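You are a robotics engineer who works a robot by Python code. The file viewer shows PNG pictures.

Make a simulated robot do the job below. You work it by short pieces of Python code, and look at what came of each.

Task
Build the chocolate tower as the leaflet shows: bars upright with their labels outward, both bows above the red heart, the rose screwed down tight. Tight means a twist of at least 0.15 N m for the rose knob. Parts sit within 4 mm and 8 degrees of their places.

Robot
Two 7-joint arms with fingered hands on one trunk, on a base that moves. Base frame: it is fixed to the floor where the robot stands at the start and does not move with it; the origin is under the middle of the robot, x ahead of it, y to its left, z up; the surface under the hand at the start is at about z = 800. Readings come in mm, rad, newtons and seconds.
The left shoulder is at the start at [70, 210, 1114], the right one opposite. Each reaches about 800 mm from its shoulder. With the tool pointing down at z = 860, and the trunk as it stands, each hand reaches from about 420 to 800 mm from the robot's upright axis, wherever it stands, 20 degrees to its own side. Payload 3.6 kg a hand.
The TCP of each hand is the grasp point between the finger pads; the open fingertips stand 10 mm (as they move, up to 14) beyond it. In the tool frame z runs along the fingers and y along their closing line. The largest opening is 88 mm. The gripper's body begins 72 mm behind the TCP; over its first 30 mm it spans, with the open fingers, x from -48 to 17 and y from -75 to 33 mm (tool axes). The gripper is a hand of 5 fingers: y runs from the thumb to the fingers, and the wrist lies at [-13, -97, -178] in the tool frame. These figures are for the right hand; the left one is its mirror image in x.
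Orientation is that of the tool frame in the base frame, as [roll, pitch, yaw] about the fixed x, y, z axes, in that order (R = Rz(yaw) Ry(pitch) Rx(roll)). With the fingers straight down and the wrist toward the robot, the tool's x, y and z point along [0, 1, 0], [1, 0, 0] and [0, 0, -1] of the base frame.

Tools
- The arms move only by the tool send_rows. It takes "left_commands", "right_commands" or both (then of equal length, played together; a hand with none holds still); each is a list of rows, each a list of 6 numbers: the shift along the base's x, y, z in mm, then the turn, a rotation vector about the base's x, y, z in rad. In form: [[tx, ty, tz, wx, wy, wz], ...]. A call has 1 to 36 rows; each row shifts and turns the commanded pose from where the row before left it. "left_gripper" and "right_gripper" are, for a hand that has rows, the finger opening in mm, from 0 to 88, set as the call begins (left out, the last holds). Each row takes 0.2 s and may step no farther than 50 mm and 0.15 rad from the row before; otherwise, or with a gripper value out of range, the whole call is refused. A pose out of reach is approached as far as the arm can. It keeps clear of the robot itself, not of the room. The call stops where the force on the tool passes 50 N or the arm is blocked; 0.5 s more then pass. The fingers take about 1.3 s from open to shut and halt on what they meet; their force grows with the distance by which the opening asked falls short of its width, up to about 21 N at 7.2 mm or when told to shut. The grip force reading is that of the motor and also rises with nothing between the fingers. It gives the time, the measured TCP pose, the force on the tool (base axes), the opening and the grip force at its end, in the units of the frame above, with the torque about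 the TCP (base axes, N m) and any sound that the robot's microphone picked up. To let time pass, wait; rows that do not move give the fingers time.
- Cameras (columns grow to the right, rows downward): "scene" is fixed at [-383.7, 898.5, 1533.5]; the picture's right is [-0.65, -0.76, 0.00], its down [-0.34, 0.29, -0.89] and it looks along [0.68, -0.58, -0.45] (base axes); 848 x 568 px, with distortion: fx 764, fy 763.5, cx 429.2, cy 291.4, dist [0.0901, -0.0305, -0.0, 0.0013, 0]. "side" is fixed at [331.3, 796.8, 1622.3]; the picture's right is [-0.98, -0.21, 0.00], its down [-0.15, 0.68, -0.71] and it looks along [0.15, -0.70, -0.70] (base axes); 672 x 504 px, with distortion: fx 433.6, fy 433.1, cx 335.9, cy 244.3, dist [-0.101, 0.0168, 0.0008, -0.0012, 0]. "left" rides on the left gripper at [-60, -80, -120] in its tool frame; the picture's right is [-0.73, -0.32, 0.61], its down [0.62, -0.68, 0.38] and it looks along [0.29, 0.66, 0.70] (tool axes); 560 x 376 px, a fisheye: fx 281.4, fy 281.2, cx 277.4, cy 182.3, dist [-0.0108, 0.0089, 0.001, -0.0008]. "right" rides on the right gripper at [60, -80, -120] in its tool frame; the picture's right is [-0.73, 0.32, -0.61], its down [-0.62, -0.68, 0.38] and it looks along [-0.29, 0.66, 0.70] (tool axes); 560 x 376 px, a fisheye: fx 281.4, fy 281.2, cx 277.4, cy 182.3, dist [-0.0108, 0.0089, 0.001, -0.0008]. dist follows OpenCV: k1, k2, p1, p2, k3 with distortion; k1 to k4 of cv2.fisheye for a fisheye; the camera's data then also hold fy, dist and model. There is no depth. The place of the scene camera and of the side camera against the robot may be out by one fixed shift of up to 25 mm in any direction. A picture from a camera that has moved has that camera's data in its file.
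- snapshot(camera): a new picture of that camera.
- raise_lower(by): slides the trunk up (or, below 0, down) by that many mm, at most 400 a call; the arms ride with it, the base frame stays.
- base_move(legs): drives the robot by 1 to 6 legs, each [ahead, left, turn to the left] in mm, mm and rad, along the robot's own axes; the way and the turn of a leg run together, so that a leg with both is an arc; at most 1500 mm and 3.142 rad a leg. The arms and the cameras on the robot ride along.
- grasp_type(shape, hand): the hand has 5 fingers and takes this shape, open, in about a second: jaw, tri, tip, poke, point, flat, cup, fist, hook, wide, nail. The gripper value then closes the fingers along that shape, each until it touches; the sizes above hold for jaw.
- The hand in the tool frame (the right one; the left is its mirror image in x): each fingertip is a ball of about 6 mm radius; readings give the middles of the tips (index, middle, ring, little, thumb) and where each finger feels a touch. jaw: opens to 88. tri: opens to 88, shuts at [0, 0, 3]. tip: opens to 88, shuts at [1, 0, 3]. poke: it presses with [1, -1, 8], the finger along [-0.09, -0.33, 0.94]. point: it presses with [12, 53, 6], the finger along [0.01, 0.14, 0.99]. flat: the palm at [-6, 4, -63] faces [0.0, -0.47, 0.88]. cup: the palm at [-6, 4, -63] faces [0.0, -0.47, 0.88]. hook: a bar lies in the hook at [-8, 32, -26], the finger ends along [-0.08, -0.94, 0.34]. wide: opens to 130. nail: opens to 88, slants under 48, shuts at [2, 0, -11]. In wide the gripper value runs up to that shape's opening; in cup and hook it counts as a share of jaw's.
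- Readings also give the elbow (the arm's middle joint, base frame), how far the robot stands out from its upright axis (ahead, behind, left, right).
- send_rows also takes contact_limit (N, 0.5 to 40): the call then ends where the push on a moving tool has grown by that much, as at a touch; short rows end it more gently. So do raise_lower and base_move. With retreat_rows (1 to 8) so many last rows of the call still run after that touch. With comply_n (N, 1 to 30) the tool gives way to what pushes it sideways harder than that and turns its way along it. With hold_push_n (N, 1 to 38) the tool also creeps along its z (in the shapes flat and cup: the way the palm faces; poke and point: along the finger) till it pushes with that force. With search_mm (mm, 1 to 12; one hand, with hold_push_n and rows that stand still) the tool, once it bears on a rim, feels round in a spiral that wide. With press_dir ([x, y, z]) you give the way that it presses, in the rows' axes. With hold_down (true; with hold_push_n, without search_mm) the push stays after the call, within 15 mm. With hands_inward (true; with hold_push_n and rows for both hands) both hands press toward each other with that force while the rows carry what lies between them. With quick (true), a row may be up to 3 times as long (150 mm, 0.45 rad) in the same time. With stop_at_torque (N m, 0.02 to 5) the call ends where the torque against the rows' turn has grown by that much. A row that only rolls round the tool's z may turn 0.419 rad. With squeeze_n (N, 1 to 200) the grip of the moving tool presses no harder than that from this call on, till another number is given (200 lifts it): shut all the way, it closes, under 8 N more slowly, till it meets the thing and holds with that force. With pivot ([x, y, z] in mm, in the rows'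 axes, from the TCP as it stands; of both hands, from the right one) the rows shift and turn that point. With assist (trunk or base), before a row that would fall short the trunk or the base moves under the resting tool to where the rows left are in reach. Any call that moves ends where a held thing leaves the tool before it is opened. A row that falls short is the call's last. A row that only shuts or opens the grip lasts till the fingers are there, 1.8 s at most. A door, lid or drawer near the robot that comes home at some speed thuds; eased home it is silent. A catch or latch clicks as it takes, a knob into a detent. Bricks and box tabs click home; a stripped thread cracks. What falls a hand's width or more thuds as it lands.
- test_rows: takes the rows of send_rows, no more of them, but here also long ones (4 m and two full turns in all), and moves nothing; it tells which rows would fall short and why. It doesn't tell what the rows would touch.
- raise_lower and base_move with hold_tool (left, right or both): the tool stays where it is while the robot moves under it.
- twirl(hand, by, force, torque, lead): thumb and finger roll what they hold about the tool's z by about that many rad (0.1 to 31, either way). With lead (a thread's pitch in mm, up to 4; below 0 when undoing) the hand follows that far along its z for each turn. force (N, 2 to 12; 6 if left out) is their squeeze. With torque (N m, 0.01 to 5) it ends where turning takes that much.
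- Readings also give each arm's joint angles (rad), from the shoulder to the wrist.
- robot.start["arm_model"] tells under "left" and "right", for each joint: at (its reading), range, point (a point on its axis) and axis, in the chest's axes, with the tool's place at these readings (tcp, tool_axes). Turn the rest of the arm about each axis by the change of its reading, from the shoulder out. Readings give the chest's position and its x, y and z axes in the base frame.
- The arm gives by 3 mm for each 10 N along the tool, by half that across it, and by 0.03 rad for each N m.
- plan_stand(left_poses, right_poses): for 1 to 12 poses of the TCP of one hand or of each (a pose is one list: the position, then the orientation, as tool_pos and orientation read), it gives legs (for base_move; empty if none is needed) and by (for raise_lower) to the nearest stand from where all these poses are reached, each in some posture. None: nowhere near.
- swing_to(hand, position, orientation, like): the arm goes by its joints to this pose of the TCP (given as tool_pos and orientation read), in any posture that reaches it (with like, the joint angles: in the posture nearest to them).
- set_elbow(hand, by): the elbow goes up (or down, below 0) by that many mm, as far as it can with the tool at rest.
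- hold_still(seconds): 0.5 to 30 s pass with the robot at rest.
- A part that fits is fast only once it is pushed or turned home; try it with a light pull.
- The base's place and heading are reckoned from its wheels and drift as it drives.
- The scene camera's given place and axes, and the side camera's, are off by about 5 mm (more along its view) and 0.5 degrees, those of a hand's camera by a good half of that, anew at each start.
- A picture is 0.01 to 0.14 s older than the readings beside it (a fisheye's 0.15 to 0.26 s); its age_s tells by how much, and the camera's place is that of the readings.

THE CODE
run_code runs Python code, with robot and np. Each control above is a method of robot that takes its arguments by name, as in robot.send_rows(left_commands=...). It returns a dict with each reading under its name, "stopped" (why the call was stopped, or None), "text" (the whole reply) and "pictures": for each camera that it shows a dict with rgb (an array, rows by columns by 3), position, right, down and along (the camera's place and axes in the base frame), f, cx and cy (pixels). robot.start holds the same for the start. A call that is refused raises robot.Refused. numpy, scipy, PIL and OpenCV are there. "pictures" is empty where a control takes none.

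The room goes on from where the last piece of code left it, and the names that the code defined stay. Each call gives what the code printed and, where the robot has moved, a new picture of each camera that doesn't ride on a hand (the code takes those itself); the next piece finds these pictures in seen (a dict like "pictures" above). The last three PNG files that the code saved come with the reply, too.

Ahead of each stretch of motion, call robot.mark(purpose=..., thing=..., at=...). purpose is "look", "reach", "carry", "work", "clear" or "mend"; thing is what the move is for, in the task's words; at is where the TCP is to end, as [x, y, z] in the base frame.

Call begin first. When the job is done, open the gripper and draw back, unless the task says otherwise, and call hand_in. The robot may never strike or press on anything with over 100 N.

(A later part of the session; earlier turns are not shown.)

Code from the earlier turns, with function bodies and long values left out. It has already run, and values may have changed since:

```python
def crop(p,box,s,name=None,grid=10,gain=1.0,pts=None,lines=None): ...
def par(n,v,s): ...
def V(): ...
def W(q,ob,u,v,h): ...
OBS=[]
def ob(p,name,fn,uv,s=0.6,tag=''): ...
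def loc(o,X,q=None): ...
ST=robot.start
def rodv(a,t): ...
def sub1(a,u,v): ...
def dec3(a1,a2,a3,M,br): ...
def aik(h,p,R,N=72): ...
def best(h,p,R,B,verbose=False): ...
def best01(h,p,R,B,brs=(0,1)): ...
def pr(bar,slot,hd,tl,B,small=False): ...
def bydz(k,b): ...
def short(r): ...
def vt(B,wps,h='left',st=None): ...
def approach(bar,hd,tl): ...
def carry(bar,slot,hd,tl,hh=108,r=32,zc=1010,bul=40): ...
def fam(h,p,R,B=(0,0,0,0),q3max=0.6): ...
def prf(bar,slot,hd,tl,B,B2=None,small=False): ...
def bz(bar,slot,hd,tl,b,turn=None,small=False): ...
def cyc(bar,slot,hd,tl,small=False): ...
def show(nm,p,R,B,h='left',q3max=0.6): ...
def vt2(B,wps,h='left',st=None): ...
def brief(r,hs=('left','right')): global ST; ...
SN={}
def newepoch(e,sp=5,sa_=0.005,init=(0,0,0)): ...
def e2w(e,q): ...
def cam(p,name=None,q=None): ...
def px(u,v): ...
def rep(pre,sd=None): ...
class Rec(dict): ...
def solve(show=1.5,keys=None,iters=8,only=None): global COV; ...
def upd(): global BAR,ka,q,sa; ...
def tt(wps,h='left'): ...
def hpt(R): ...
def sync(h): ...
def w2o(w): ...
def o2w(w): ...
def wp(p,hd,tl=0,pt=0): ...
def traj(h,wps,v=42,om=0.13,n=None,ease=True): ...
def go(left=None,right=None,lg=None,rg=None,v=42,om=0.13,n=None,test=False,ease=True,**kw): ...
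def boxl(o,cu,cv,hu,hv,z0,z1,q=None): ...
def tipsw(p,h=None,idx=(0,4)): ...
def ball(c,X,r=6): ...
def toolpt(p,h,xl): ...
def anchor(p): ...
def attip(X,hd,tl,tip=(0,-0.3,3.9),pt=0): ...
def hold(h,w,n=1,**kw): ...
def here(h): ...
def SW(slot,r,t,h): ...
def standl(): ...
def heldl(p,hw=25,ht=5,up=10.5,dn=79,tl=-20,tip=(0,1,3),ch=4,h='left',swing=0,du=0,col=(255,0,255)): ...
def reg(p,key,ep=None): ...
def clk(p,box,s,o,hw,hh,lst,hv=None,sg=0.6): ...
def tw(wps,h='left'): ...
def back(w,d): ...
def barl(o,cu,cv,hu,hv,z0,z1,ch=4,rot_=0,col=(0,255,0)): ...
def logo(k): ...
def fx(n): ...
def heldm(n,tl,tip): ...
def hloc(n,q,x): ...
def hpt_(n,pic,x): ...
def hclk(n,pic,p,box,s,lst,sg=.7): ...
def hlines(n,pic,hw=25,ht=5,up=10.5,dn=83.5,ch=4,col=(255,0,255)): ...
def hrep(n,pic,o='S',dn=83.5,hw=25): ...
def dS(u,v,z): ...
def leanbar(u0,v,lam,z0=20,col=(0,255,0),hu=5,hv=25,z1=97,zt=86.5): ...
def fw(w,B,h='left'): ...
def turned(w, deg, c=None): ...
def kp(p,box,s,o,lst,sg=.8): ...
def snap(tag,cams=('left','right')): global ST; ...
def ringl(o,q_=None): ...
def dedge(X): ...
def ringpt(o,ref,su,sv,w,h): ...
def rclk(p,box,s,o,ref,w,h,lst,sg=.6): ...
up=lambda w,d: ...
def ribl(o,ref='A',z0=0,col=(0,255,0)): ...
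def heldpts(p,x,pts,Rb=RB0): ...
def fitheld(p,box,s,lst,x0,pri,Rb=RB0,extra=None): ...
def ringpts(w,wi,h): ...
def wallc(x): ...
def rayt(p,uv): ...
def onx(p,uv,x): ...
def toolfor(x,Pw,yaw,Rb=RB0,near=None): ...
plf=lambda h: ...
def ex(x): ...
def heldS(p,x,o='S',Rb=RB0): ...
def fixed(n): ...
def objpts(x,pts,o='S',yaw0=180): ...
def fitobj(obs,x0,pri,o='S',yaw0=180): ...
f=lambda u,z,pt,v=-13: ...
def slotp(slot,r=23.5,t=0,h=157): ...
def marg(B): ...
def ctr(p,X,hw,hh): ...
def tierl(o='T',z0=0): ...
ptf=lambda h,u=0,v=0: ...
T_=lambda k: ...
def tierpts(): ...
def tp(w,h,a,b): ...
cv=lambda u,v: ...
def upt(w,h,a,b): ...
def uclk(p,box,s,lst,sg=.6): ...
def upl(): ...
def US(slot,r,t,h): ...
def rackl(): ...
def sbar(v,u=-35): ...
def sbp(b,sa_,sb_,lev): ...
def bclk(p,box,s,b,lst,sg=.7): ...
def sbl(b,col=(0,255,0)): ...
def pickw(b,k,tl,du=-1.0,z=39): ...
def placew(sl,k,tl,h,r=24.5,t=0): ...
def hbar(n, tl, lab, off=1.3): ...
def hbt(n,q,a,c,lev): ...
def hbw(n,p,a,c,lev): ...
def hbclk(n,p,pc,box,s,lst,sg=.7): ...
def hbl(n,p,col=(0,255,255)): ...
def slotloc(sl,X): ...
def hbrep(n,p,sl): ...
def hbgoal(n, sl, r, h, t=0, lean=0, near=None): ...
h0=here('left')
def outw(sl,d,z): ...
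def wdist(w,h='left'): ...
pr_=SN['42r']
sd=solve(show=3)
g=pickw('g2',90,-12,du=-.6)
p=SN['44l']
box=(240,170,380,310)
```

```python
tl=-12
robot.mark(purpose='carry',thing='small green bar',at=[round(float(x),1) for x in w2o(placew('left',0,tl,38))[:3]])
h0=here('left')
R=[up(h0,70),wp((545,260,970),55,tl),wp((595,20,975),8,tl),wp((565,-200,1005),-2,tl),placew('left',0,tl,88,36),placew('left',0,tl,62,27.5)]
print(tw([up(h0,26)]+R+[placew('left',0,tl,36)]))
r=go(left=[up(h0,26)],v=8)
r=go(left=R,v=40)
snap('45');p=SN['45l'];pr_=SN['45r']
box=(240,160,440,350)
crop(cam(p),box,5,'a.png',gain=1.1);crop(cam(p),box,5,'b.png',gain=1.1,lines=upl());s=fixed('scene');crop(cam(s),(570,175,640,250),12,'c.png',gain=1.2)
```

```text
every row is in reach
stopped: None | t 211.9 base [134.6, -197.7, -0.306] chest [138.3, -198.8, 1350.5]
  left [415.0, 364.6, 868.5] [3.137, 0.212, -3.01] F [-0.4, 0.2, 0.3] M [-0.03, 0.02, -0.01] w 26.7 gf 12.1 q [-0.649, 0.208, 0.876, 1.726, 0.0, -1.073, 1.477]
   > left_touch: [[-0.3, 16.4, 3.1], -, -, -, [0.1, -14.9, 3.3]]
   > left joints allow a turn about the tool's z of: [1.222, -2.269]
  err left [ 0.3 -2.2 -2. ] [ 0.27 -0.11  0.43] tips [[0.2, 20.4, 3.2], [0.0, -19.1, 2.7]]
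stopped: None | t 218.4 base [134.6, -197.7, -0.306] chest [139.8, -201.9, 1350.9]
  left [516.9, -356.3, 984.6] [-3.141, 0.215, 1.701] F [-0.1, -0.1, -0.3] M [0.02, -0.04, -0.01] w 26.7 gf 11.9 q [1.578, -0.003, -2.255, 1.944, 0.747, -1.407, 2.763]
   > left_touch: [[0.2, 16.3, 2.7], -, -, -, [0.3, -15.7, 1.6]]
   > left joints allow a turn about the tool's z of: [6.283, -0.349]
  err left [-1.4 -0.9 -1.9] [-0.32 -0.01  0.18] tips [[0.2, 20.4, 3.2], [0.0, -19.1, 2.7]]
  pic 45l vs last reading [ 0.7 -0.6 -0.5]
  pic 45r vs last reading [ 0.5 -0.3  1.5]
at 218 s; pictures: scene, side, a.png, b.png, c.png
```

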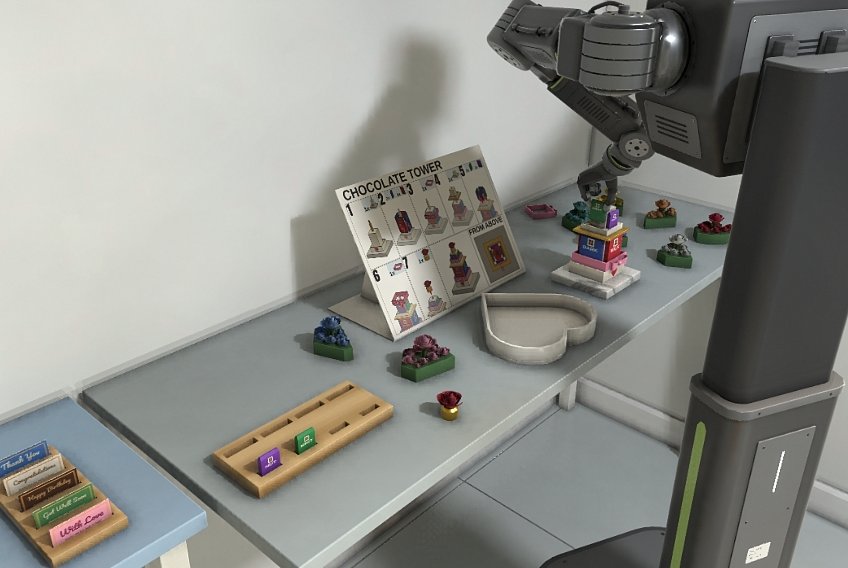

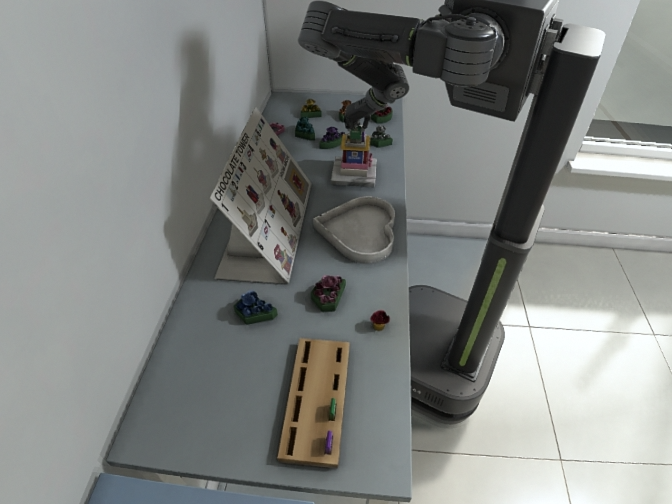

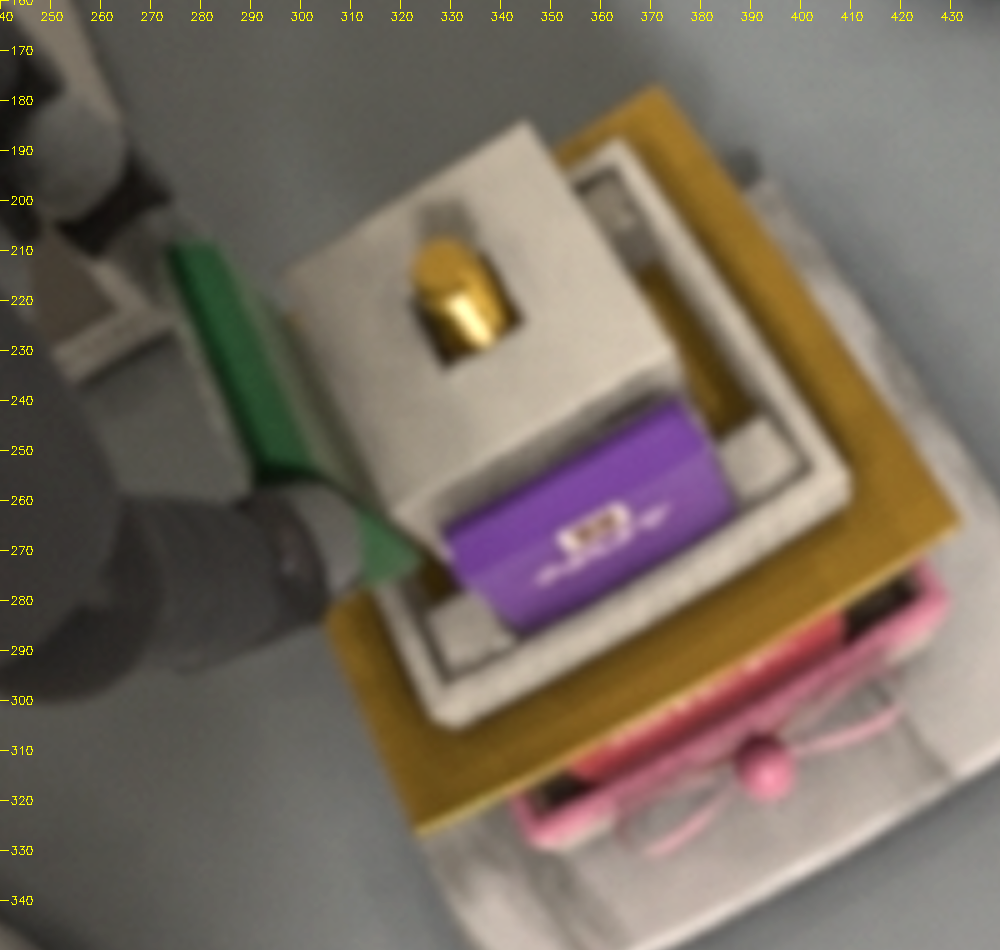

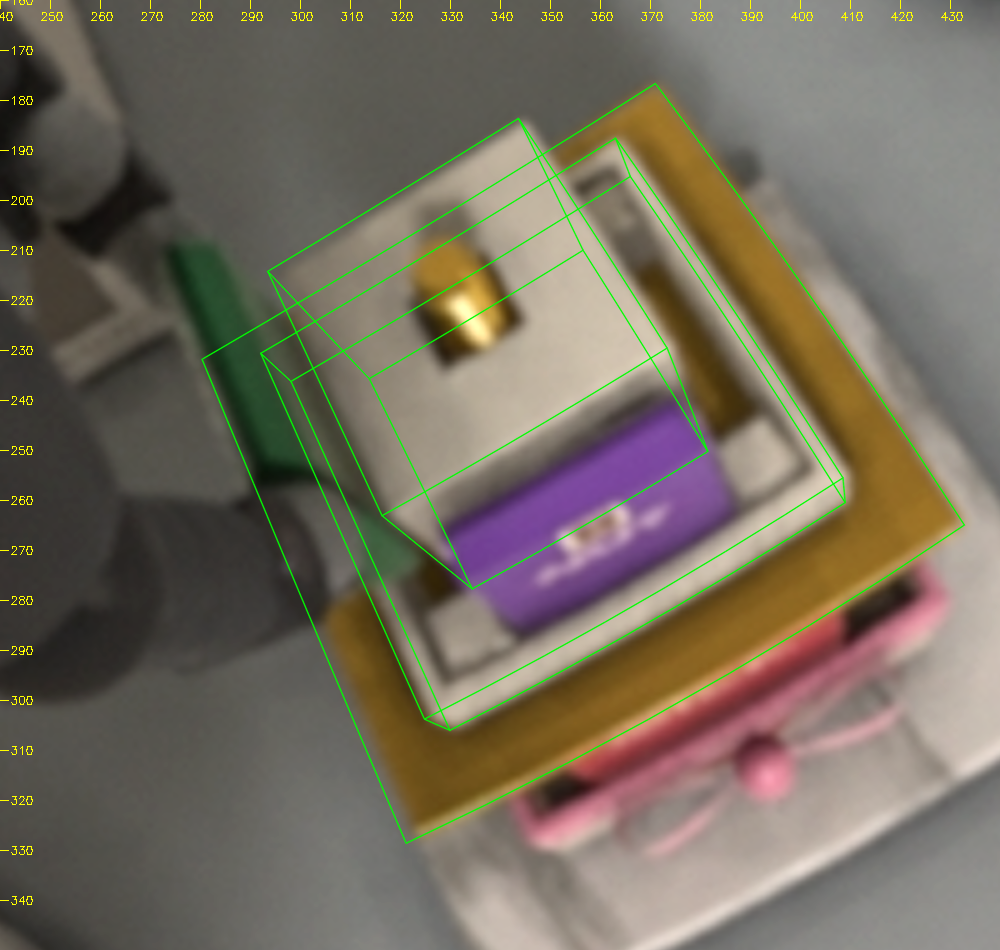

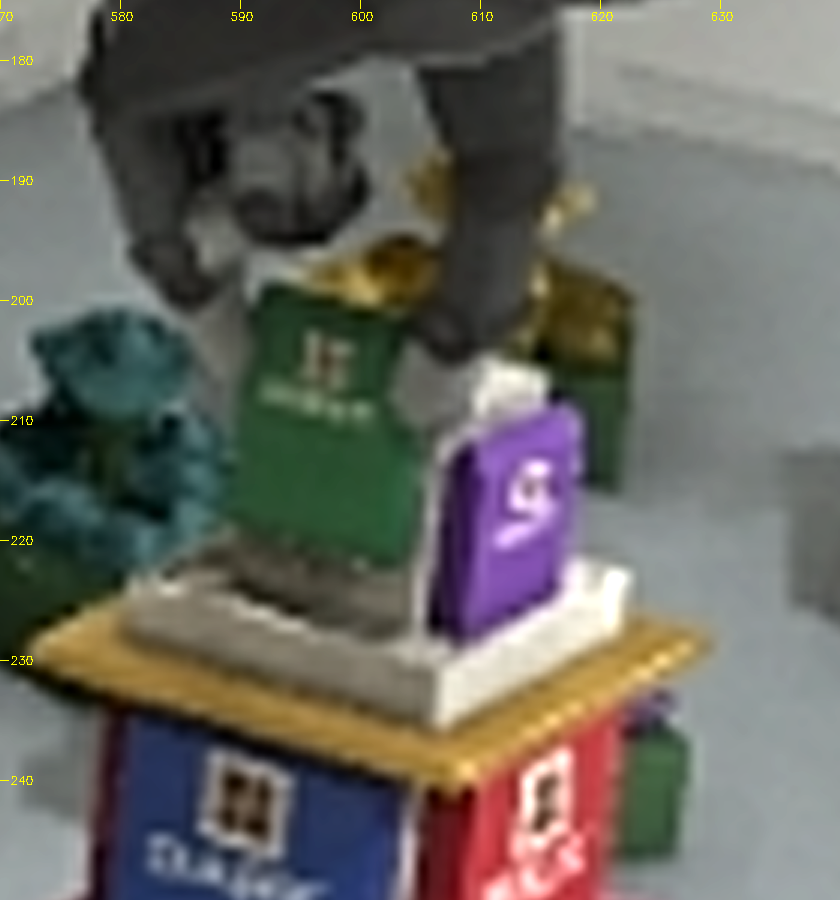

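```python
hbar('s2',-12,1,1.2)
uclk(p,box,5,[('pl','t',1,-1,657,84),('pl','t',-1,-1,963,521),('pl','t',-1,1,414,836),('c','ch',1,-1,526,119),('c','ch',-1,-1,673,349),('c','ch',-1,1,391,511),('c','ch',1,1,279,272),('wi','wh',-1,-1,812,467),('wi','wh',-1,1,444,686)])
hbclk('s2',p,p,box,5,[(-1,1,'top',178,247),(-1,1,'ch',217,244),(-1,-1,'top',262,466),(-1,-1,'ch',305,463),(-1,-1,'low',422,556),(1,-1,'low',372,584)])
sd=solve(show=3);rep(('sb_','s2','45l','U_'),sd);upd();hbrep('s2',p,'left')
crop(cam(p),(260,195,350,295),9,'b.png',gain=1.4,lines=upl()+hbl('s2',p));crop(cam(p),(260,195,350,295),9,'a.png',gain=1.4);crop(cam(s),(570,175,640,250),12,'c.png',gain=1.2,lines=upl()+hbl('s2',p))
print(here('left'),hbgoal('s2','left',23,24))
```

```text
{'U_x': (520.4, 0.7), 'U_y': (-387.0, 0.6), 'U_a': (0.1192, 0.003), 'U_z': (118.5, 0.7), 'sb_w': (15.4, 0.1), 'sb_t': (4.1, 0.1), 'sb_top': (48.9, 0.7), 'sb_ch': (3.9, 0.3), 'sb_tt': (1.1, 0.2), 'sb_L': (42.5, 0.7), '45l_p0': (-0.2, 0.6), '45l_r0': (0.0002, 0.0017), '45l_p1': (0.6, 0.6), '45l_r1': (0.0, 0.0017), '45l_p2': (1.3, 0.7), '45l_r2': (-0.0002, 0.0016), 's2p0': (-3.9, 0.4), 's2r0': (0.0, 0.0103), 's2p1': (0.3, 0.4), 's2r1': (-0.0, 0.0109), 's2p2': (-6.7, 0.7), 's2r2': (0.0, 0.0123)}
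top [[24.7, -15.2, 71.5], [25.3, 15.5, 71.9]]
low [[23.8, -14.8, 29.1], [24.4, 16.0, 29.4]]
tips [[27.0, -20.0, 61.2], [26.7, 19.5, 61.6]]
[ 517.51877444 -359.03216283  986.45268605    6.78806348  -12.
    0.        ] [ 5.17044521e+02 -3.61707829e+02  9.80222259e+02  8.03406202e+00
 -1.09973396e+01 -7.16803528e-01]
at 218 s; pictures: b.png, a.png, c.png
```

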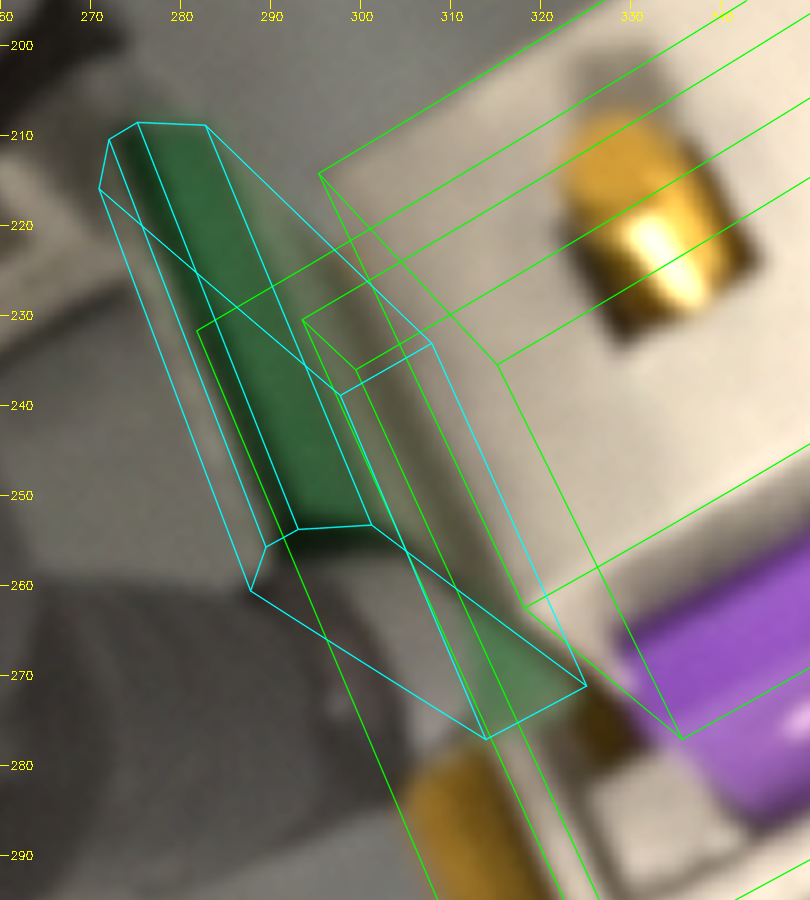

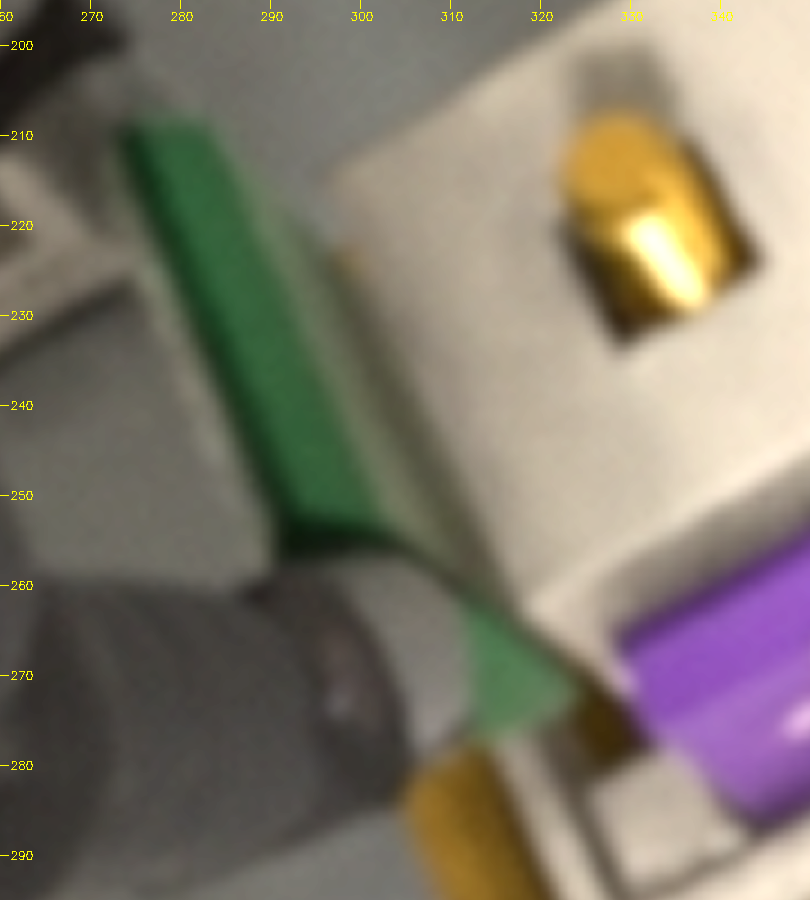

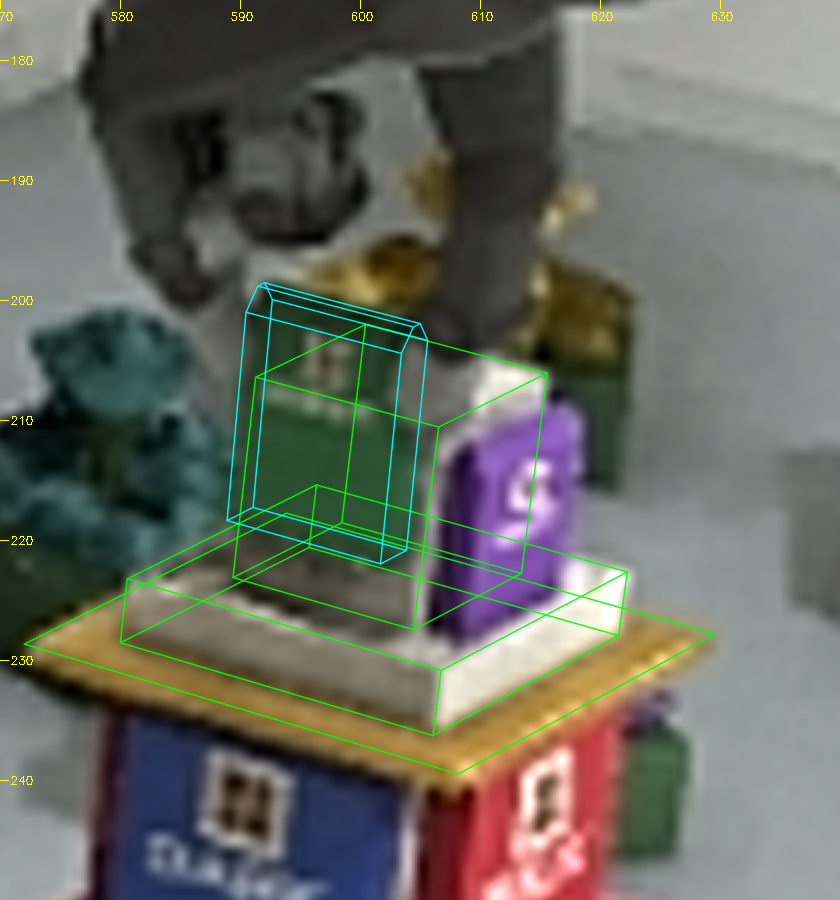

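```python
anchor(p)
def insert(n,sl,r0=23.0,t=0):
    return go(left=[hbgoal(n,sl,r0+.2,23,t),hbgoal(n,sl,r0,15,t),hbgoal(n,sl,r0,3.0,t)],v=3.5,om=.02,contact_limit=2.5)
r=insert('s2','left')
snap('46');p=SN['46l'];pr_=SN['46r']
hbrep('s2',p,'left')
crop(cam(p),(240,150,440,340),5,'b.png',gain=1.1,lines=upl()+hbl('s2',p));s=fixed('scene');crop(cam(s),(570,175,640,250),12,'c.png',gain=1.2)
```

```text
anchor shift [-0.86 -0.84 -1.06  0.29 -0.19 -0.07]
stopped: stopped in row 10 (left hand): the force on the tool changed by as much as was asked; the commanded pose now lies on the row's line, as far along as the tool got | t 221.2 base [134.6, -197.7, -0.306] chest [139.7, -202.0, 1350.9]
  left [519.0, -360.1, 959.9] [3.133, 0.194, 1.719] F [0.2, 0.4, 1.4] M [0.0, 0.01, -0.03] w 26.7 gf 11.9 q [1.511, -0.031, -2.274, 1.859, 0.733, -1.405, 2.752]
   > left_touch: [[-0.1, 16.2, 3.4], -, -, -, [-0.4, -16.5, 1.7]]
   > left joints allow a turn about the tool's z of: [6.283, -0.349]
   > stopped in row 10 (left hand): the force on the tool changed by as much as was asked; the commanded pose now lies on the row's line, as far along as the tool got
  pic 46l vs last reading [2.7 0.6 0.9]
  pic 46r vs last reading [ 0.5 -0.2  1.5]
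top [[21.1, -19.1, 47.0], [21.1, 11.6, 47.1]]
low [[21.1, -19.0, 4.5], [21.1, 11.7, 4.6]]
tips [[23.8, -22.3, 37.1], [22.7, 15.6, 36.9]]
at 221 s; pictures: scene, side, b.png, c.png
```

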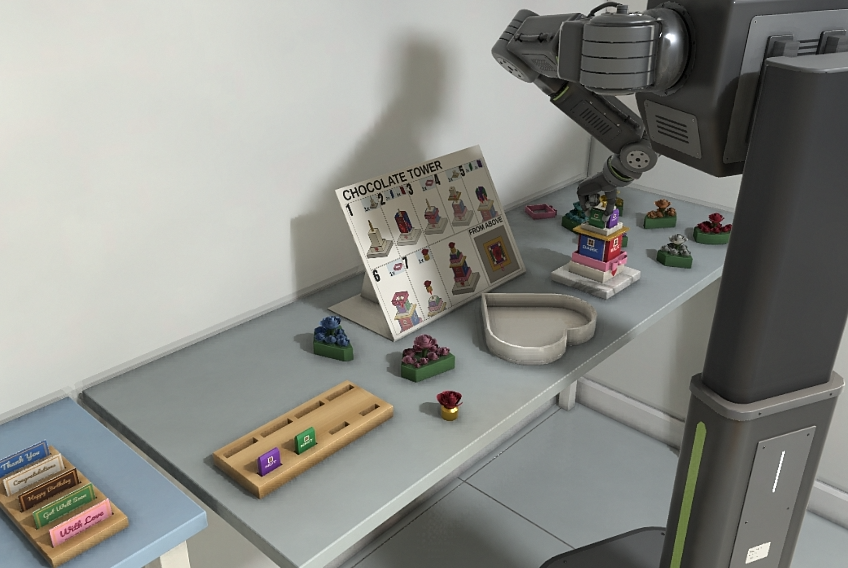

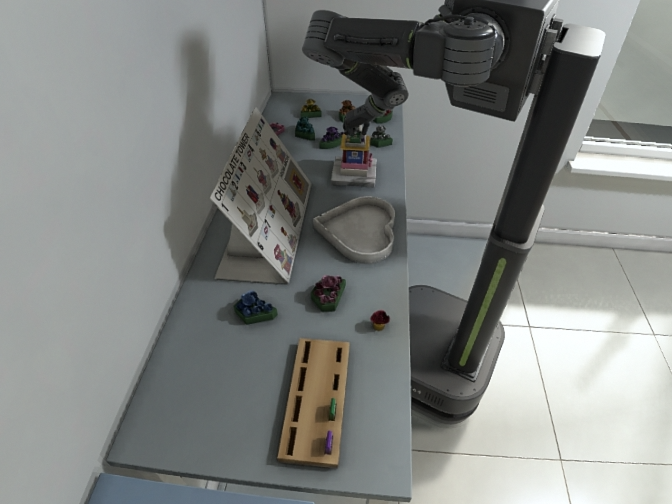

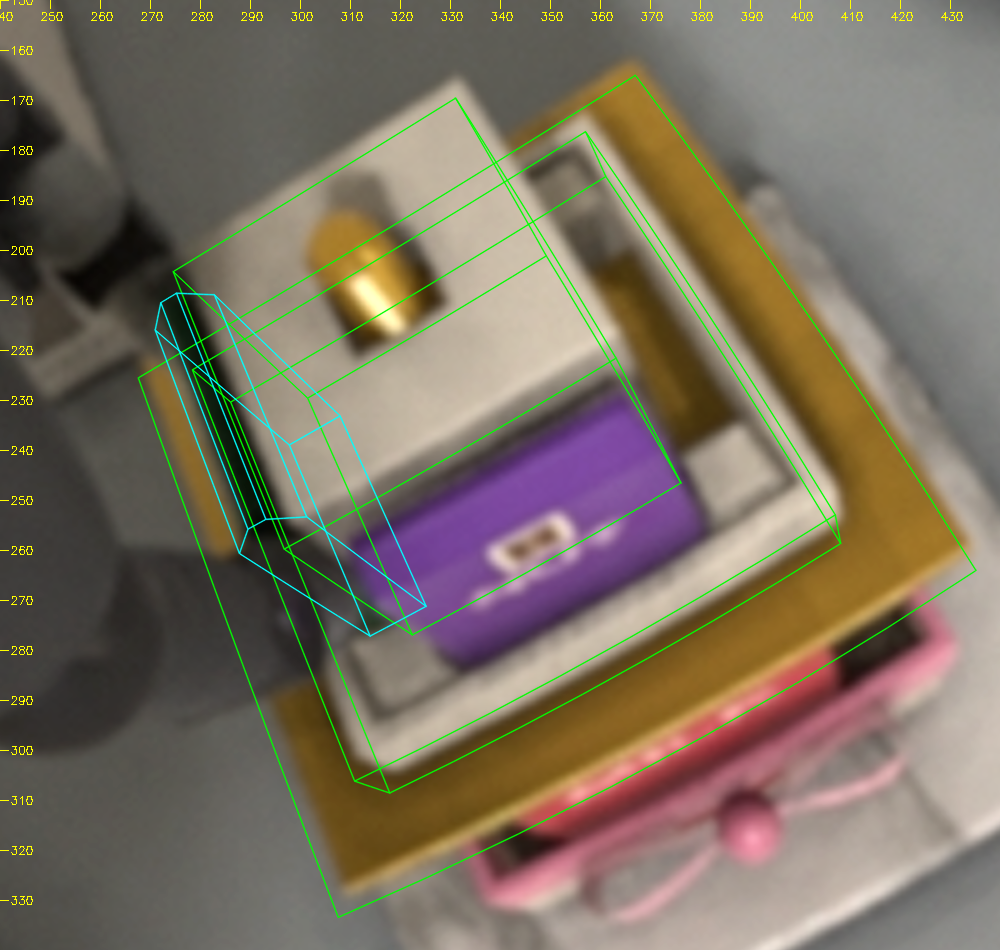

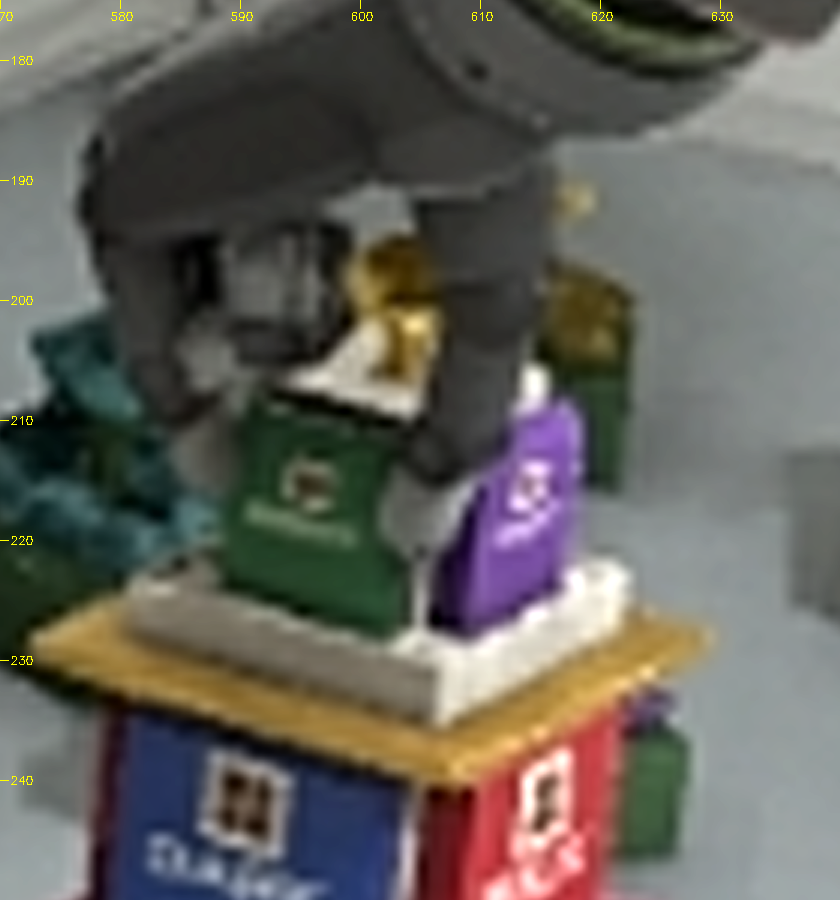

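```python
h0=here('left')
robot.mark(purpose='clear',thing='small green bar',at=[round(float(x),1) for x in w2o(h0+outw('left',6,32))[:3]])
r=hold('left',36,n=2)
r=go(left=[h0+outw('left',2.5,14),h0+outw('left',7,32)],v=11)
snap('47');p=SN['47l'];pr_=SN['47r']
crop(cam(p),(260,160,450,350),5,'a.png',gain=1.1);crop(cam(pr_),(100,0,170,60),13,'b.png',gain=1.4)
tl=-12
g=pickw('p1',90,tl)
A=[wp((565,-200,1000),-2,tl),wp((595,20,975),8,tl),wp((530,320,955),60,tl),up(g,55),g]
R=[up(g,70),wp((530,320,965),55,tl),wp((590,20,985),-5,tl),wp((575,-220,1020),-55,tl),placew('back',-90,tl,92,34),placew('back',-90,tl,38)]
print(tw(A),'|',tw(A+R),[wdist(w) for w in A+R])
```

```text
stopped: None | t 223.0 base [134.6, -197.7, -0.306] chest [139.9, -201.9, 1350.9]
  left [518.8, -360.4, 959.4] [3.133, 0.194, 1.719] F [0.6, -0.2, 0.4] M [0.01, 0.0, 0.02] w 36.1 gf 0.1 q [1.51, -0.033, -2.274, 1.857, 0.733, -1.405, 2.752]
   > left_mean force: [0.07, 0.05, 0.65]
   > right_mean force: [-0.14, -0.04, -0.01]
   > left joints allow a turn about the tool's z of: [6.283, -0.349]
  tips [[0.4, 24.5, 3.5], [1.0, -24.1, 1.2]]
stopped: None | t 224.1 base [134.6, -197.7, -0.306] chest [139.5, -200.7, 1348.6]
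  left [518.6, -353.3, 992.5] [3.133, 0.194, 1.719] F [0.1, 0.5, -0.1] M [0.04, -0.01, 0.02] w 36.1 gf 0.1 q [1.616, -0.009, -2.251, 1.963, 0.799, -1.419, 2.768]
   > left joints allow a turn about the tool's z of: [6.283, -0.349]
  err left [ 0.5 -0.1  0.6] [0. 0. 0.] tips [[0.4, 24.5, 3.5], [1.0, -24.1, 1.2]]
  pic 47l vs last reading [1.  2.5 0.1]
  pic 47r vs last reading [ 0.6 -0.3  1.5]
every row is in reach | every row is in reach [297, 312, 398, 506, 538, 498, 396, 316, 344, 446, 462]
at 224 s; pictures: scene, side, a.png, b.png
```

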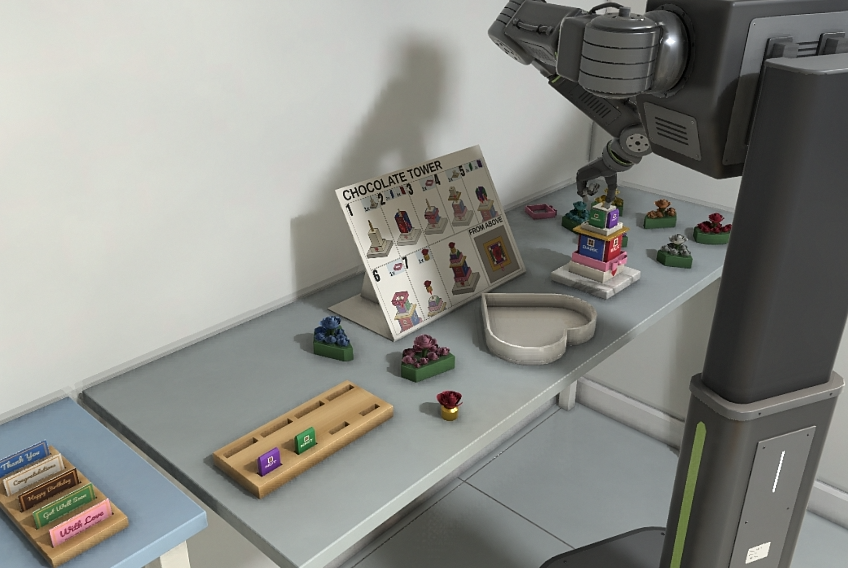

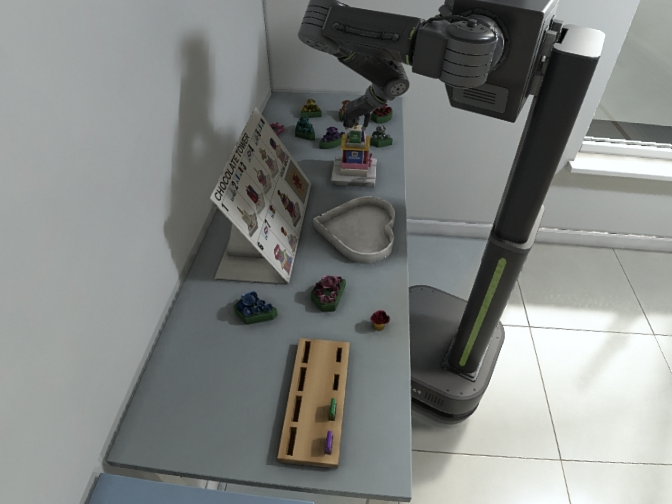

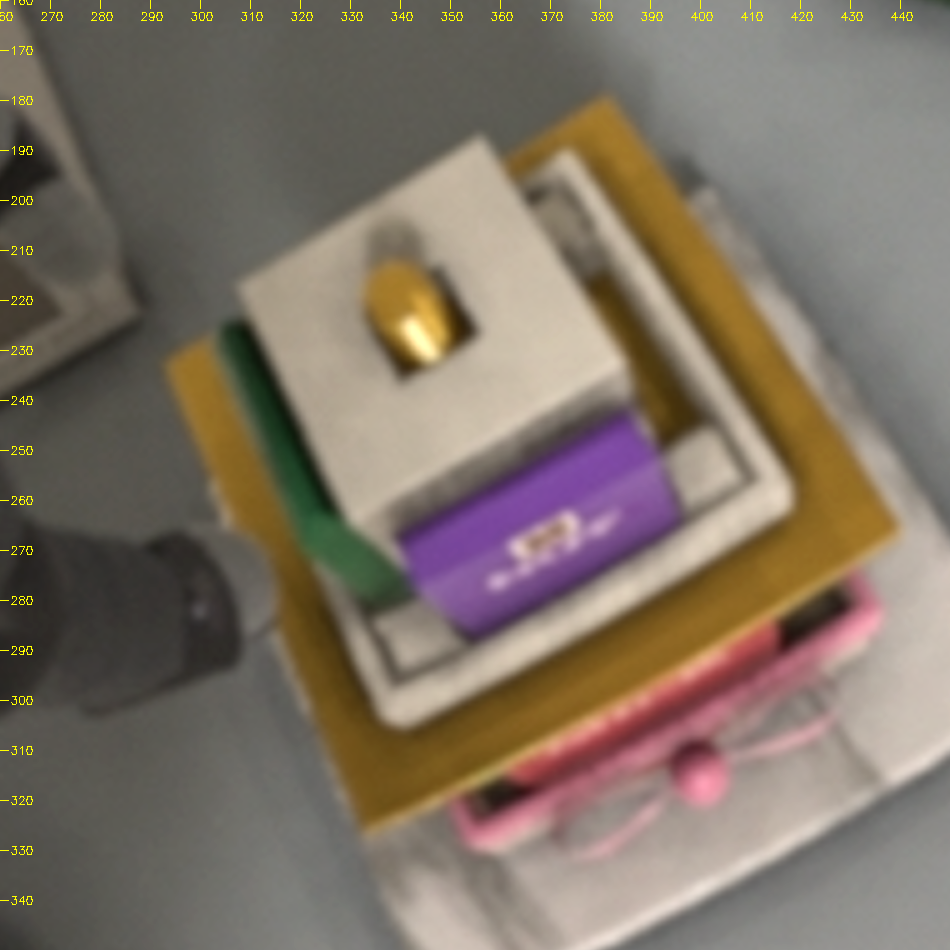

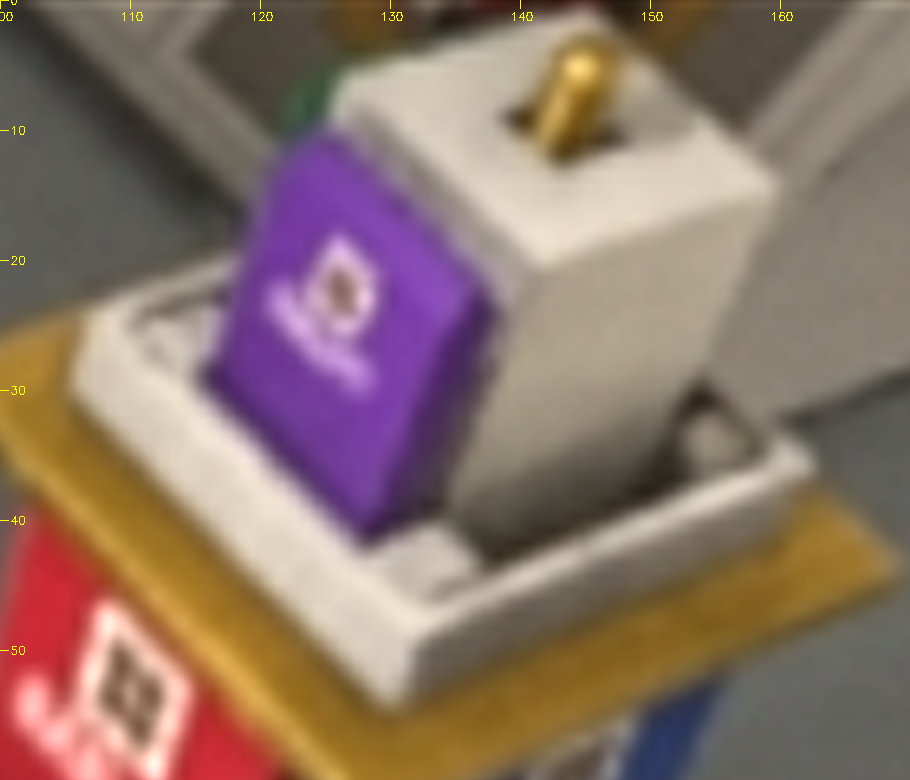

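```python
def freeU():
    q=V();OBS[:]=[o for o in OBS if not o[5].startswith(('U ','s1 ','s2 ','s3 '))]
    par('U_x',q['U_x'],1);par('U_y',q['U_y'],1);par('U_a',q['U_a'],.03);par('U_z',q['U_z'],.5);par('sb_L',q['sb_L'],.7)
freeU()
robot.mark(purpose='reach',thing='small purple bar',at=[round(float(x),1) for x in w2o(g)[:3]])
r=go(left=A[:-1]+[up(g,28)],lg=42,v=42,om=.135)
snap('48',('left',));p=SN['48l']
box=(265,190,375,330)
crop(cam(p),box,7,'a.png',gain=1.3);crop(cam(p),box,7,'b.png',gain=1.3,lines=rackl()+sbl('p1')+sbl('g1'),pts=tipsw(p))
```

```text
stopped: None | t 229.9 base [134.6, -197.7, -0.306] chest [138.0, -198.6, 1351.8]
  left [398.5, 494.8, 874.9] [3.14, 0.205, -3.017] F [0.1, -1.0, -0.2] M [-0.01, 0.01, 0.03] w 42.1 gf 0.1 q [2.11, 2.339, -2.566, 1.23, 0.461, -0.66, 1.878]
   > left joints allow a turn about the tool's z of: [0.524, -1.396]
  err left [0.4 0.3 2.4] [ 0.06  0.26 -0.02] tips [[0.2, 27.3, 3.1], [0.5, -27.3, 2.3]]
  pic 48l vs last reading [-0.9  0.3 -0.1]
at 230 s; pictures: scene, side, a.png, b.png
```

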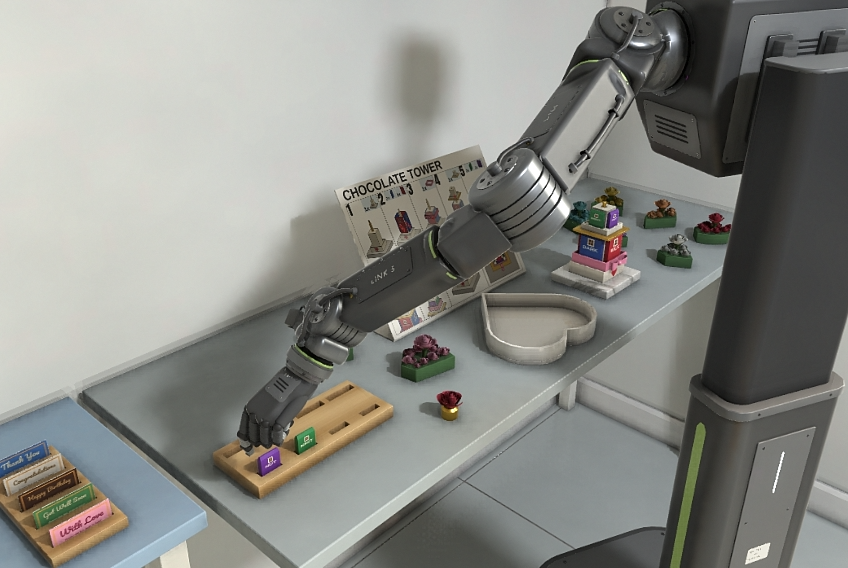

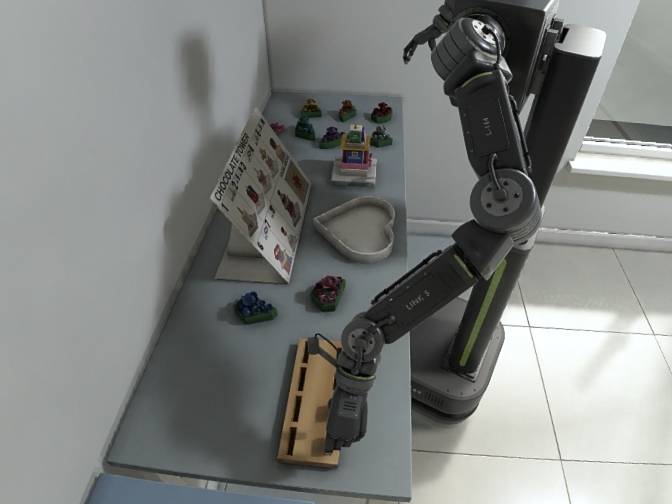

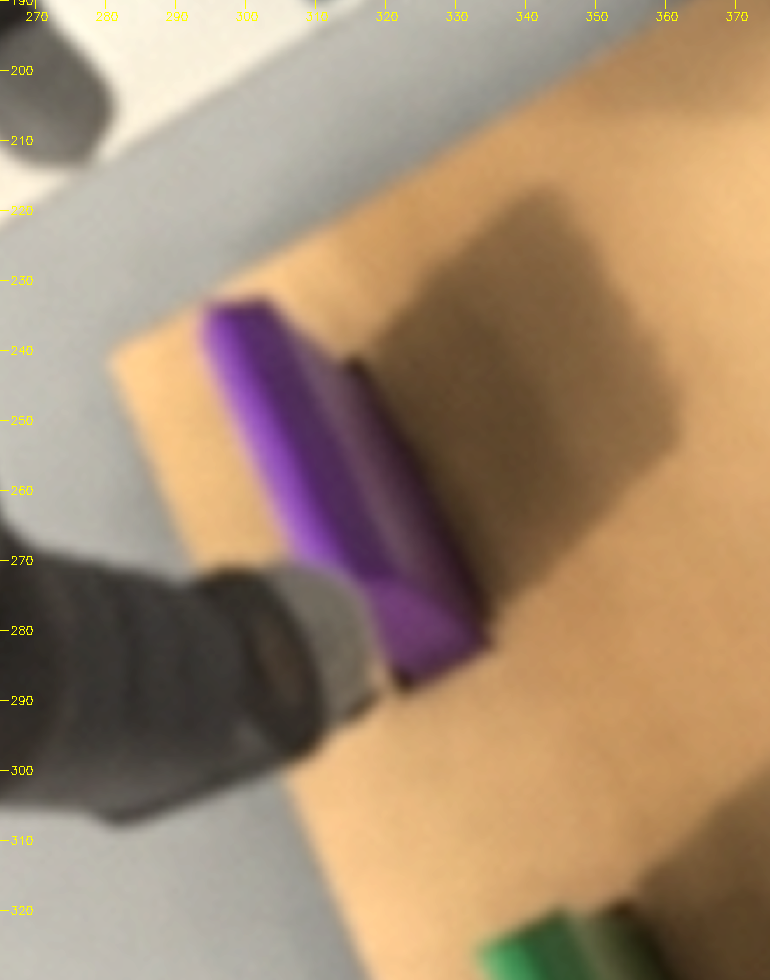

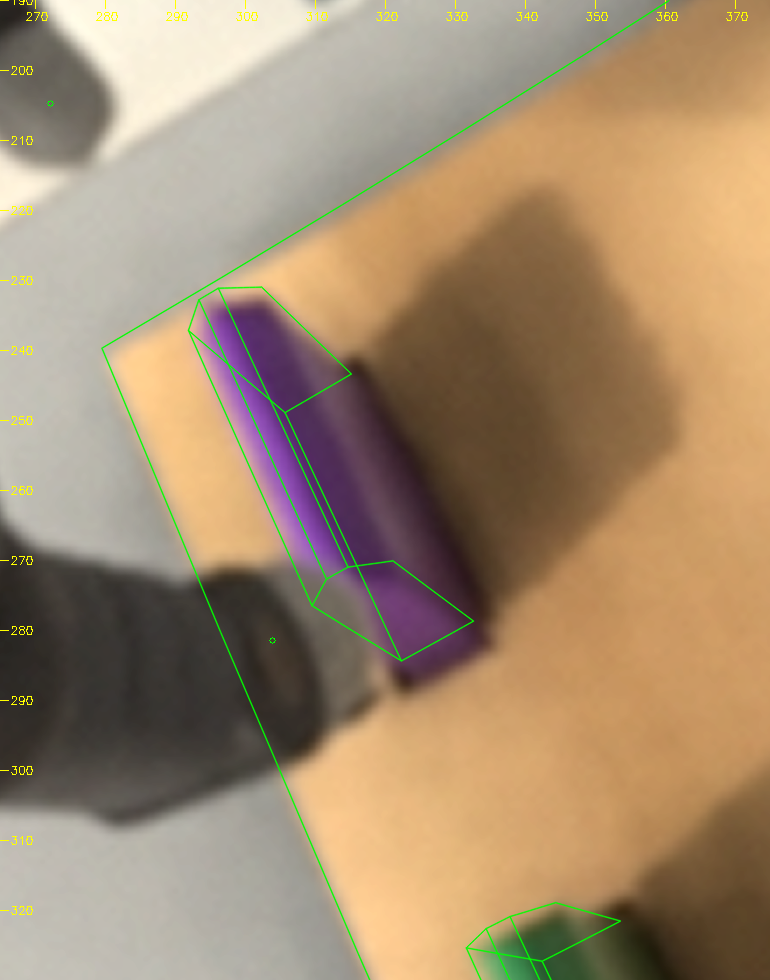

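```python
bclk(p,box,7,'p1',[(-1,1,'top',203,314),(1,1,'top',223,303),(1,1,'ch',268,298),(1,-1,'top',355,582),(1,-1,'ch',400,577),(1,-1,'base',483,640),(-1,-1,'base',410,679)])
bclk(p,box,7,'g1',[(1,1,'ch',563,908),(-1,1,'ch',475,955)])
ob(p,'left',lambda q:W(q,'K',-q['K_hu'],q['K_hv'],q['K_h']),(104/7+box[0],354/7+box[1]),.8,'K corner')
sd=solve(show=3);rep(('g1_','p1_','48'),sd);upd()
anchor(p);g=pickw('p1',90,-12,du=-.6)
r=go(left=[up(g,16),g],v=8)
r=hold('left',0,squeeze_n=12)
snap('49',('left',));p=SN['49l']
box=(240,170,380,310)
crop(cam(p),box,7,'a.png',gain=1.3,lines=sbl('p1')+sbl('g1'),pts=tipsw(p))
print(loc('K',tipsw(p)).round(1))
```

```text
{'p1_u': (-35.1, 0.4), 'p1_v': (95.2, 0.6), 'p1_l': (-0.0, 0.0134), 'g1_u': (-34.9, 0.4), 'g1_v': (31.6, 0.5), 'g1_l': (-0.0, 0.0147), '48l_p0': (-0.2, 0.7), '48l_r0': (-0.0004, 0.0017), '48l_p1': (0.6, 0.7), '48l_r1': (0.0002, 0.0017), '48l_p2': (-0.1, 0.8), '48l_r2': (-0.0001, 0.0018)}
anchor shift [-0.7   1.24  2.21 -0.09  0.19  0.02]
stopped: None | t 231.6 base [134.6, -197.7, -0.306] chest [137.7, -198.4, 1350.1]
  left [398.3, 494.1, 843.2] [3.14, 0.205, -3.017] F [-0.1, 0.5, 0.2] M [-0.03, 0.0, 0.02] w 42.1 gf 0.0 q [2.286, 2.407, -2.573, 1.107, 0.396, -0.634, 1.758]
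   > left joints allow a turn about the tool's z of: [0.524, -1.222]
  err left [-0.2  0.6 -1.1] [ 0.06  0.26 -0.06] tips [[0.2, 27.3, 3.1], [0.5, -27.3, 2.3]]
stopped: None | t 234.0 base [134.6, -197.7, -0.306] chest [137.6, -198.4, 1350.1]
  left [398.8, 493.0, 843.6] [3.14, 0.205, -3.017] F [0.7, -0.3, -0.9] M [-0.02, 0.02, -0.02] w 28.2 gf 11.7 q [2.285, 2.41, -2.571, 1.117, 0.389, -0.639, 1.763]
   > left_mean force: [-0.08, -0.02, 0.0]
   > left_touch: [[1.7, 15.8, 3.2], -, -, -, [-0.4, -16.0, 2.0]]
   > right_mean force: [0.03, 0.04, -0.04]
   > left joints allow a turn about the tool's z of: [0.524, -1.222]
  tips [[1.2, 18.6, 3.2], [0.4, -20.4, 2.5]]
  pic 49l vs last reading [-1.1  0.7  0.2]
[[-37.7 114.7  38.1]
 [-37.1  75.7  38.9]]
at 234 s; pictures: scene, side, a.png
```

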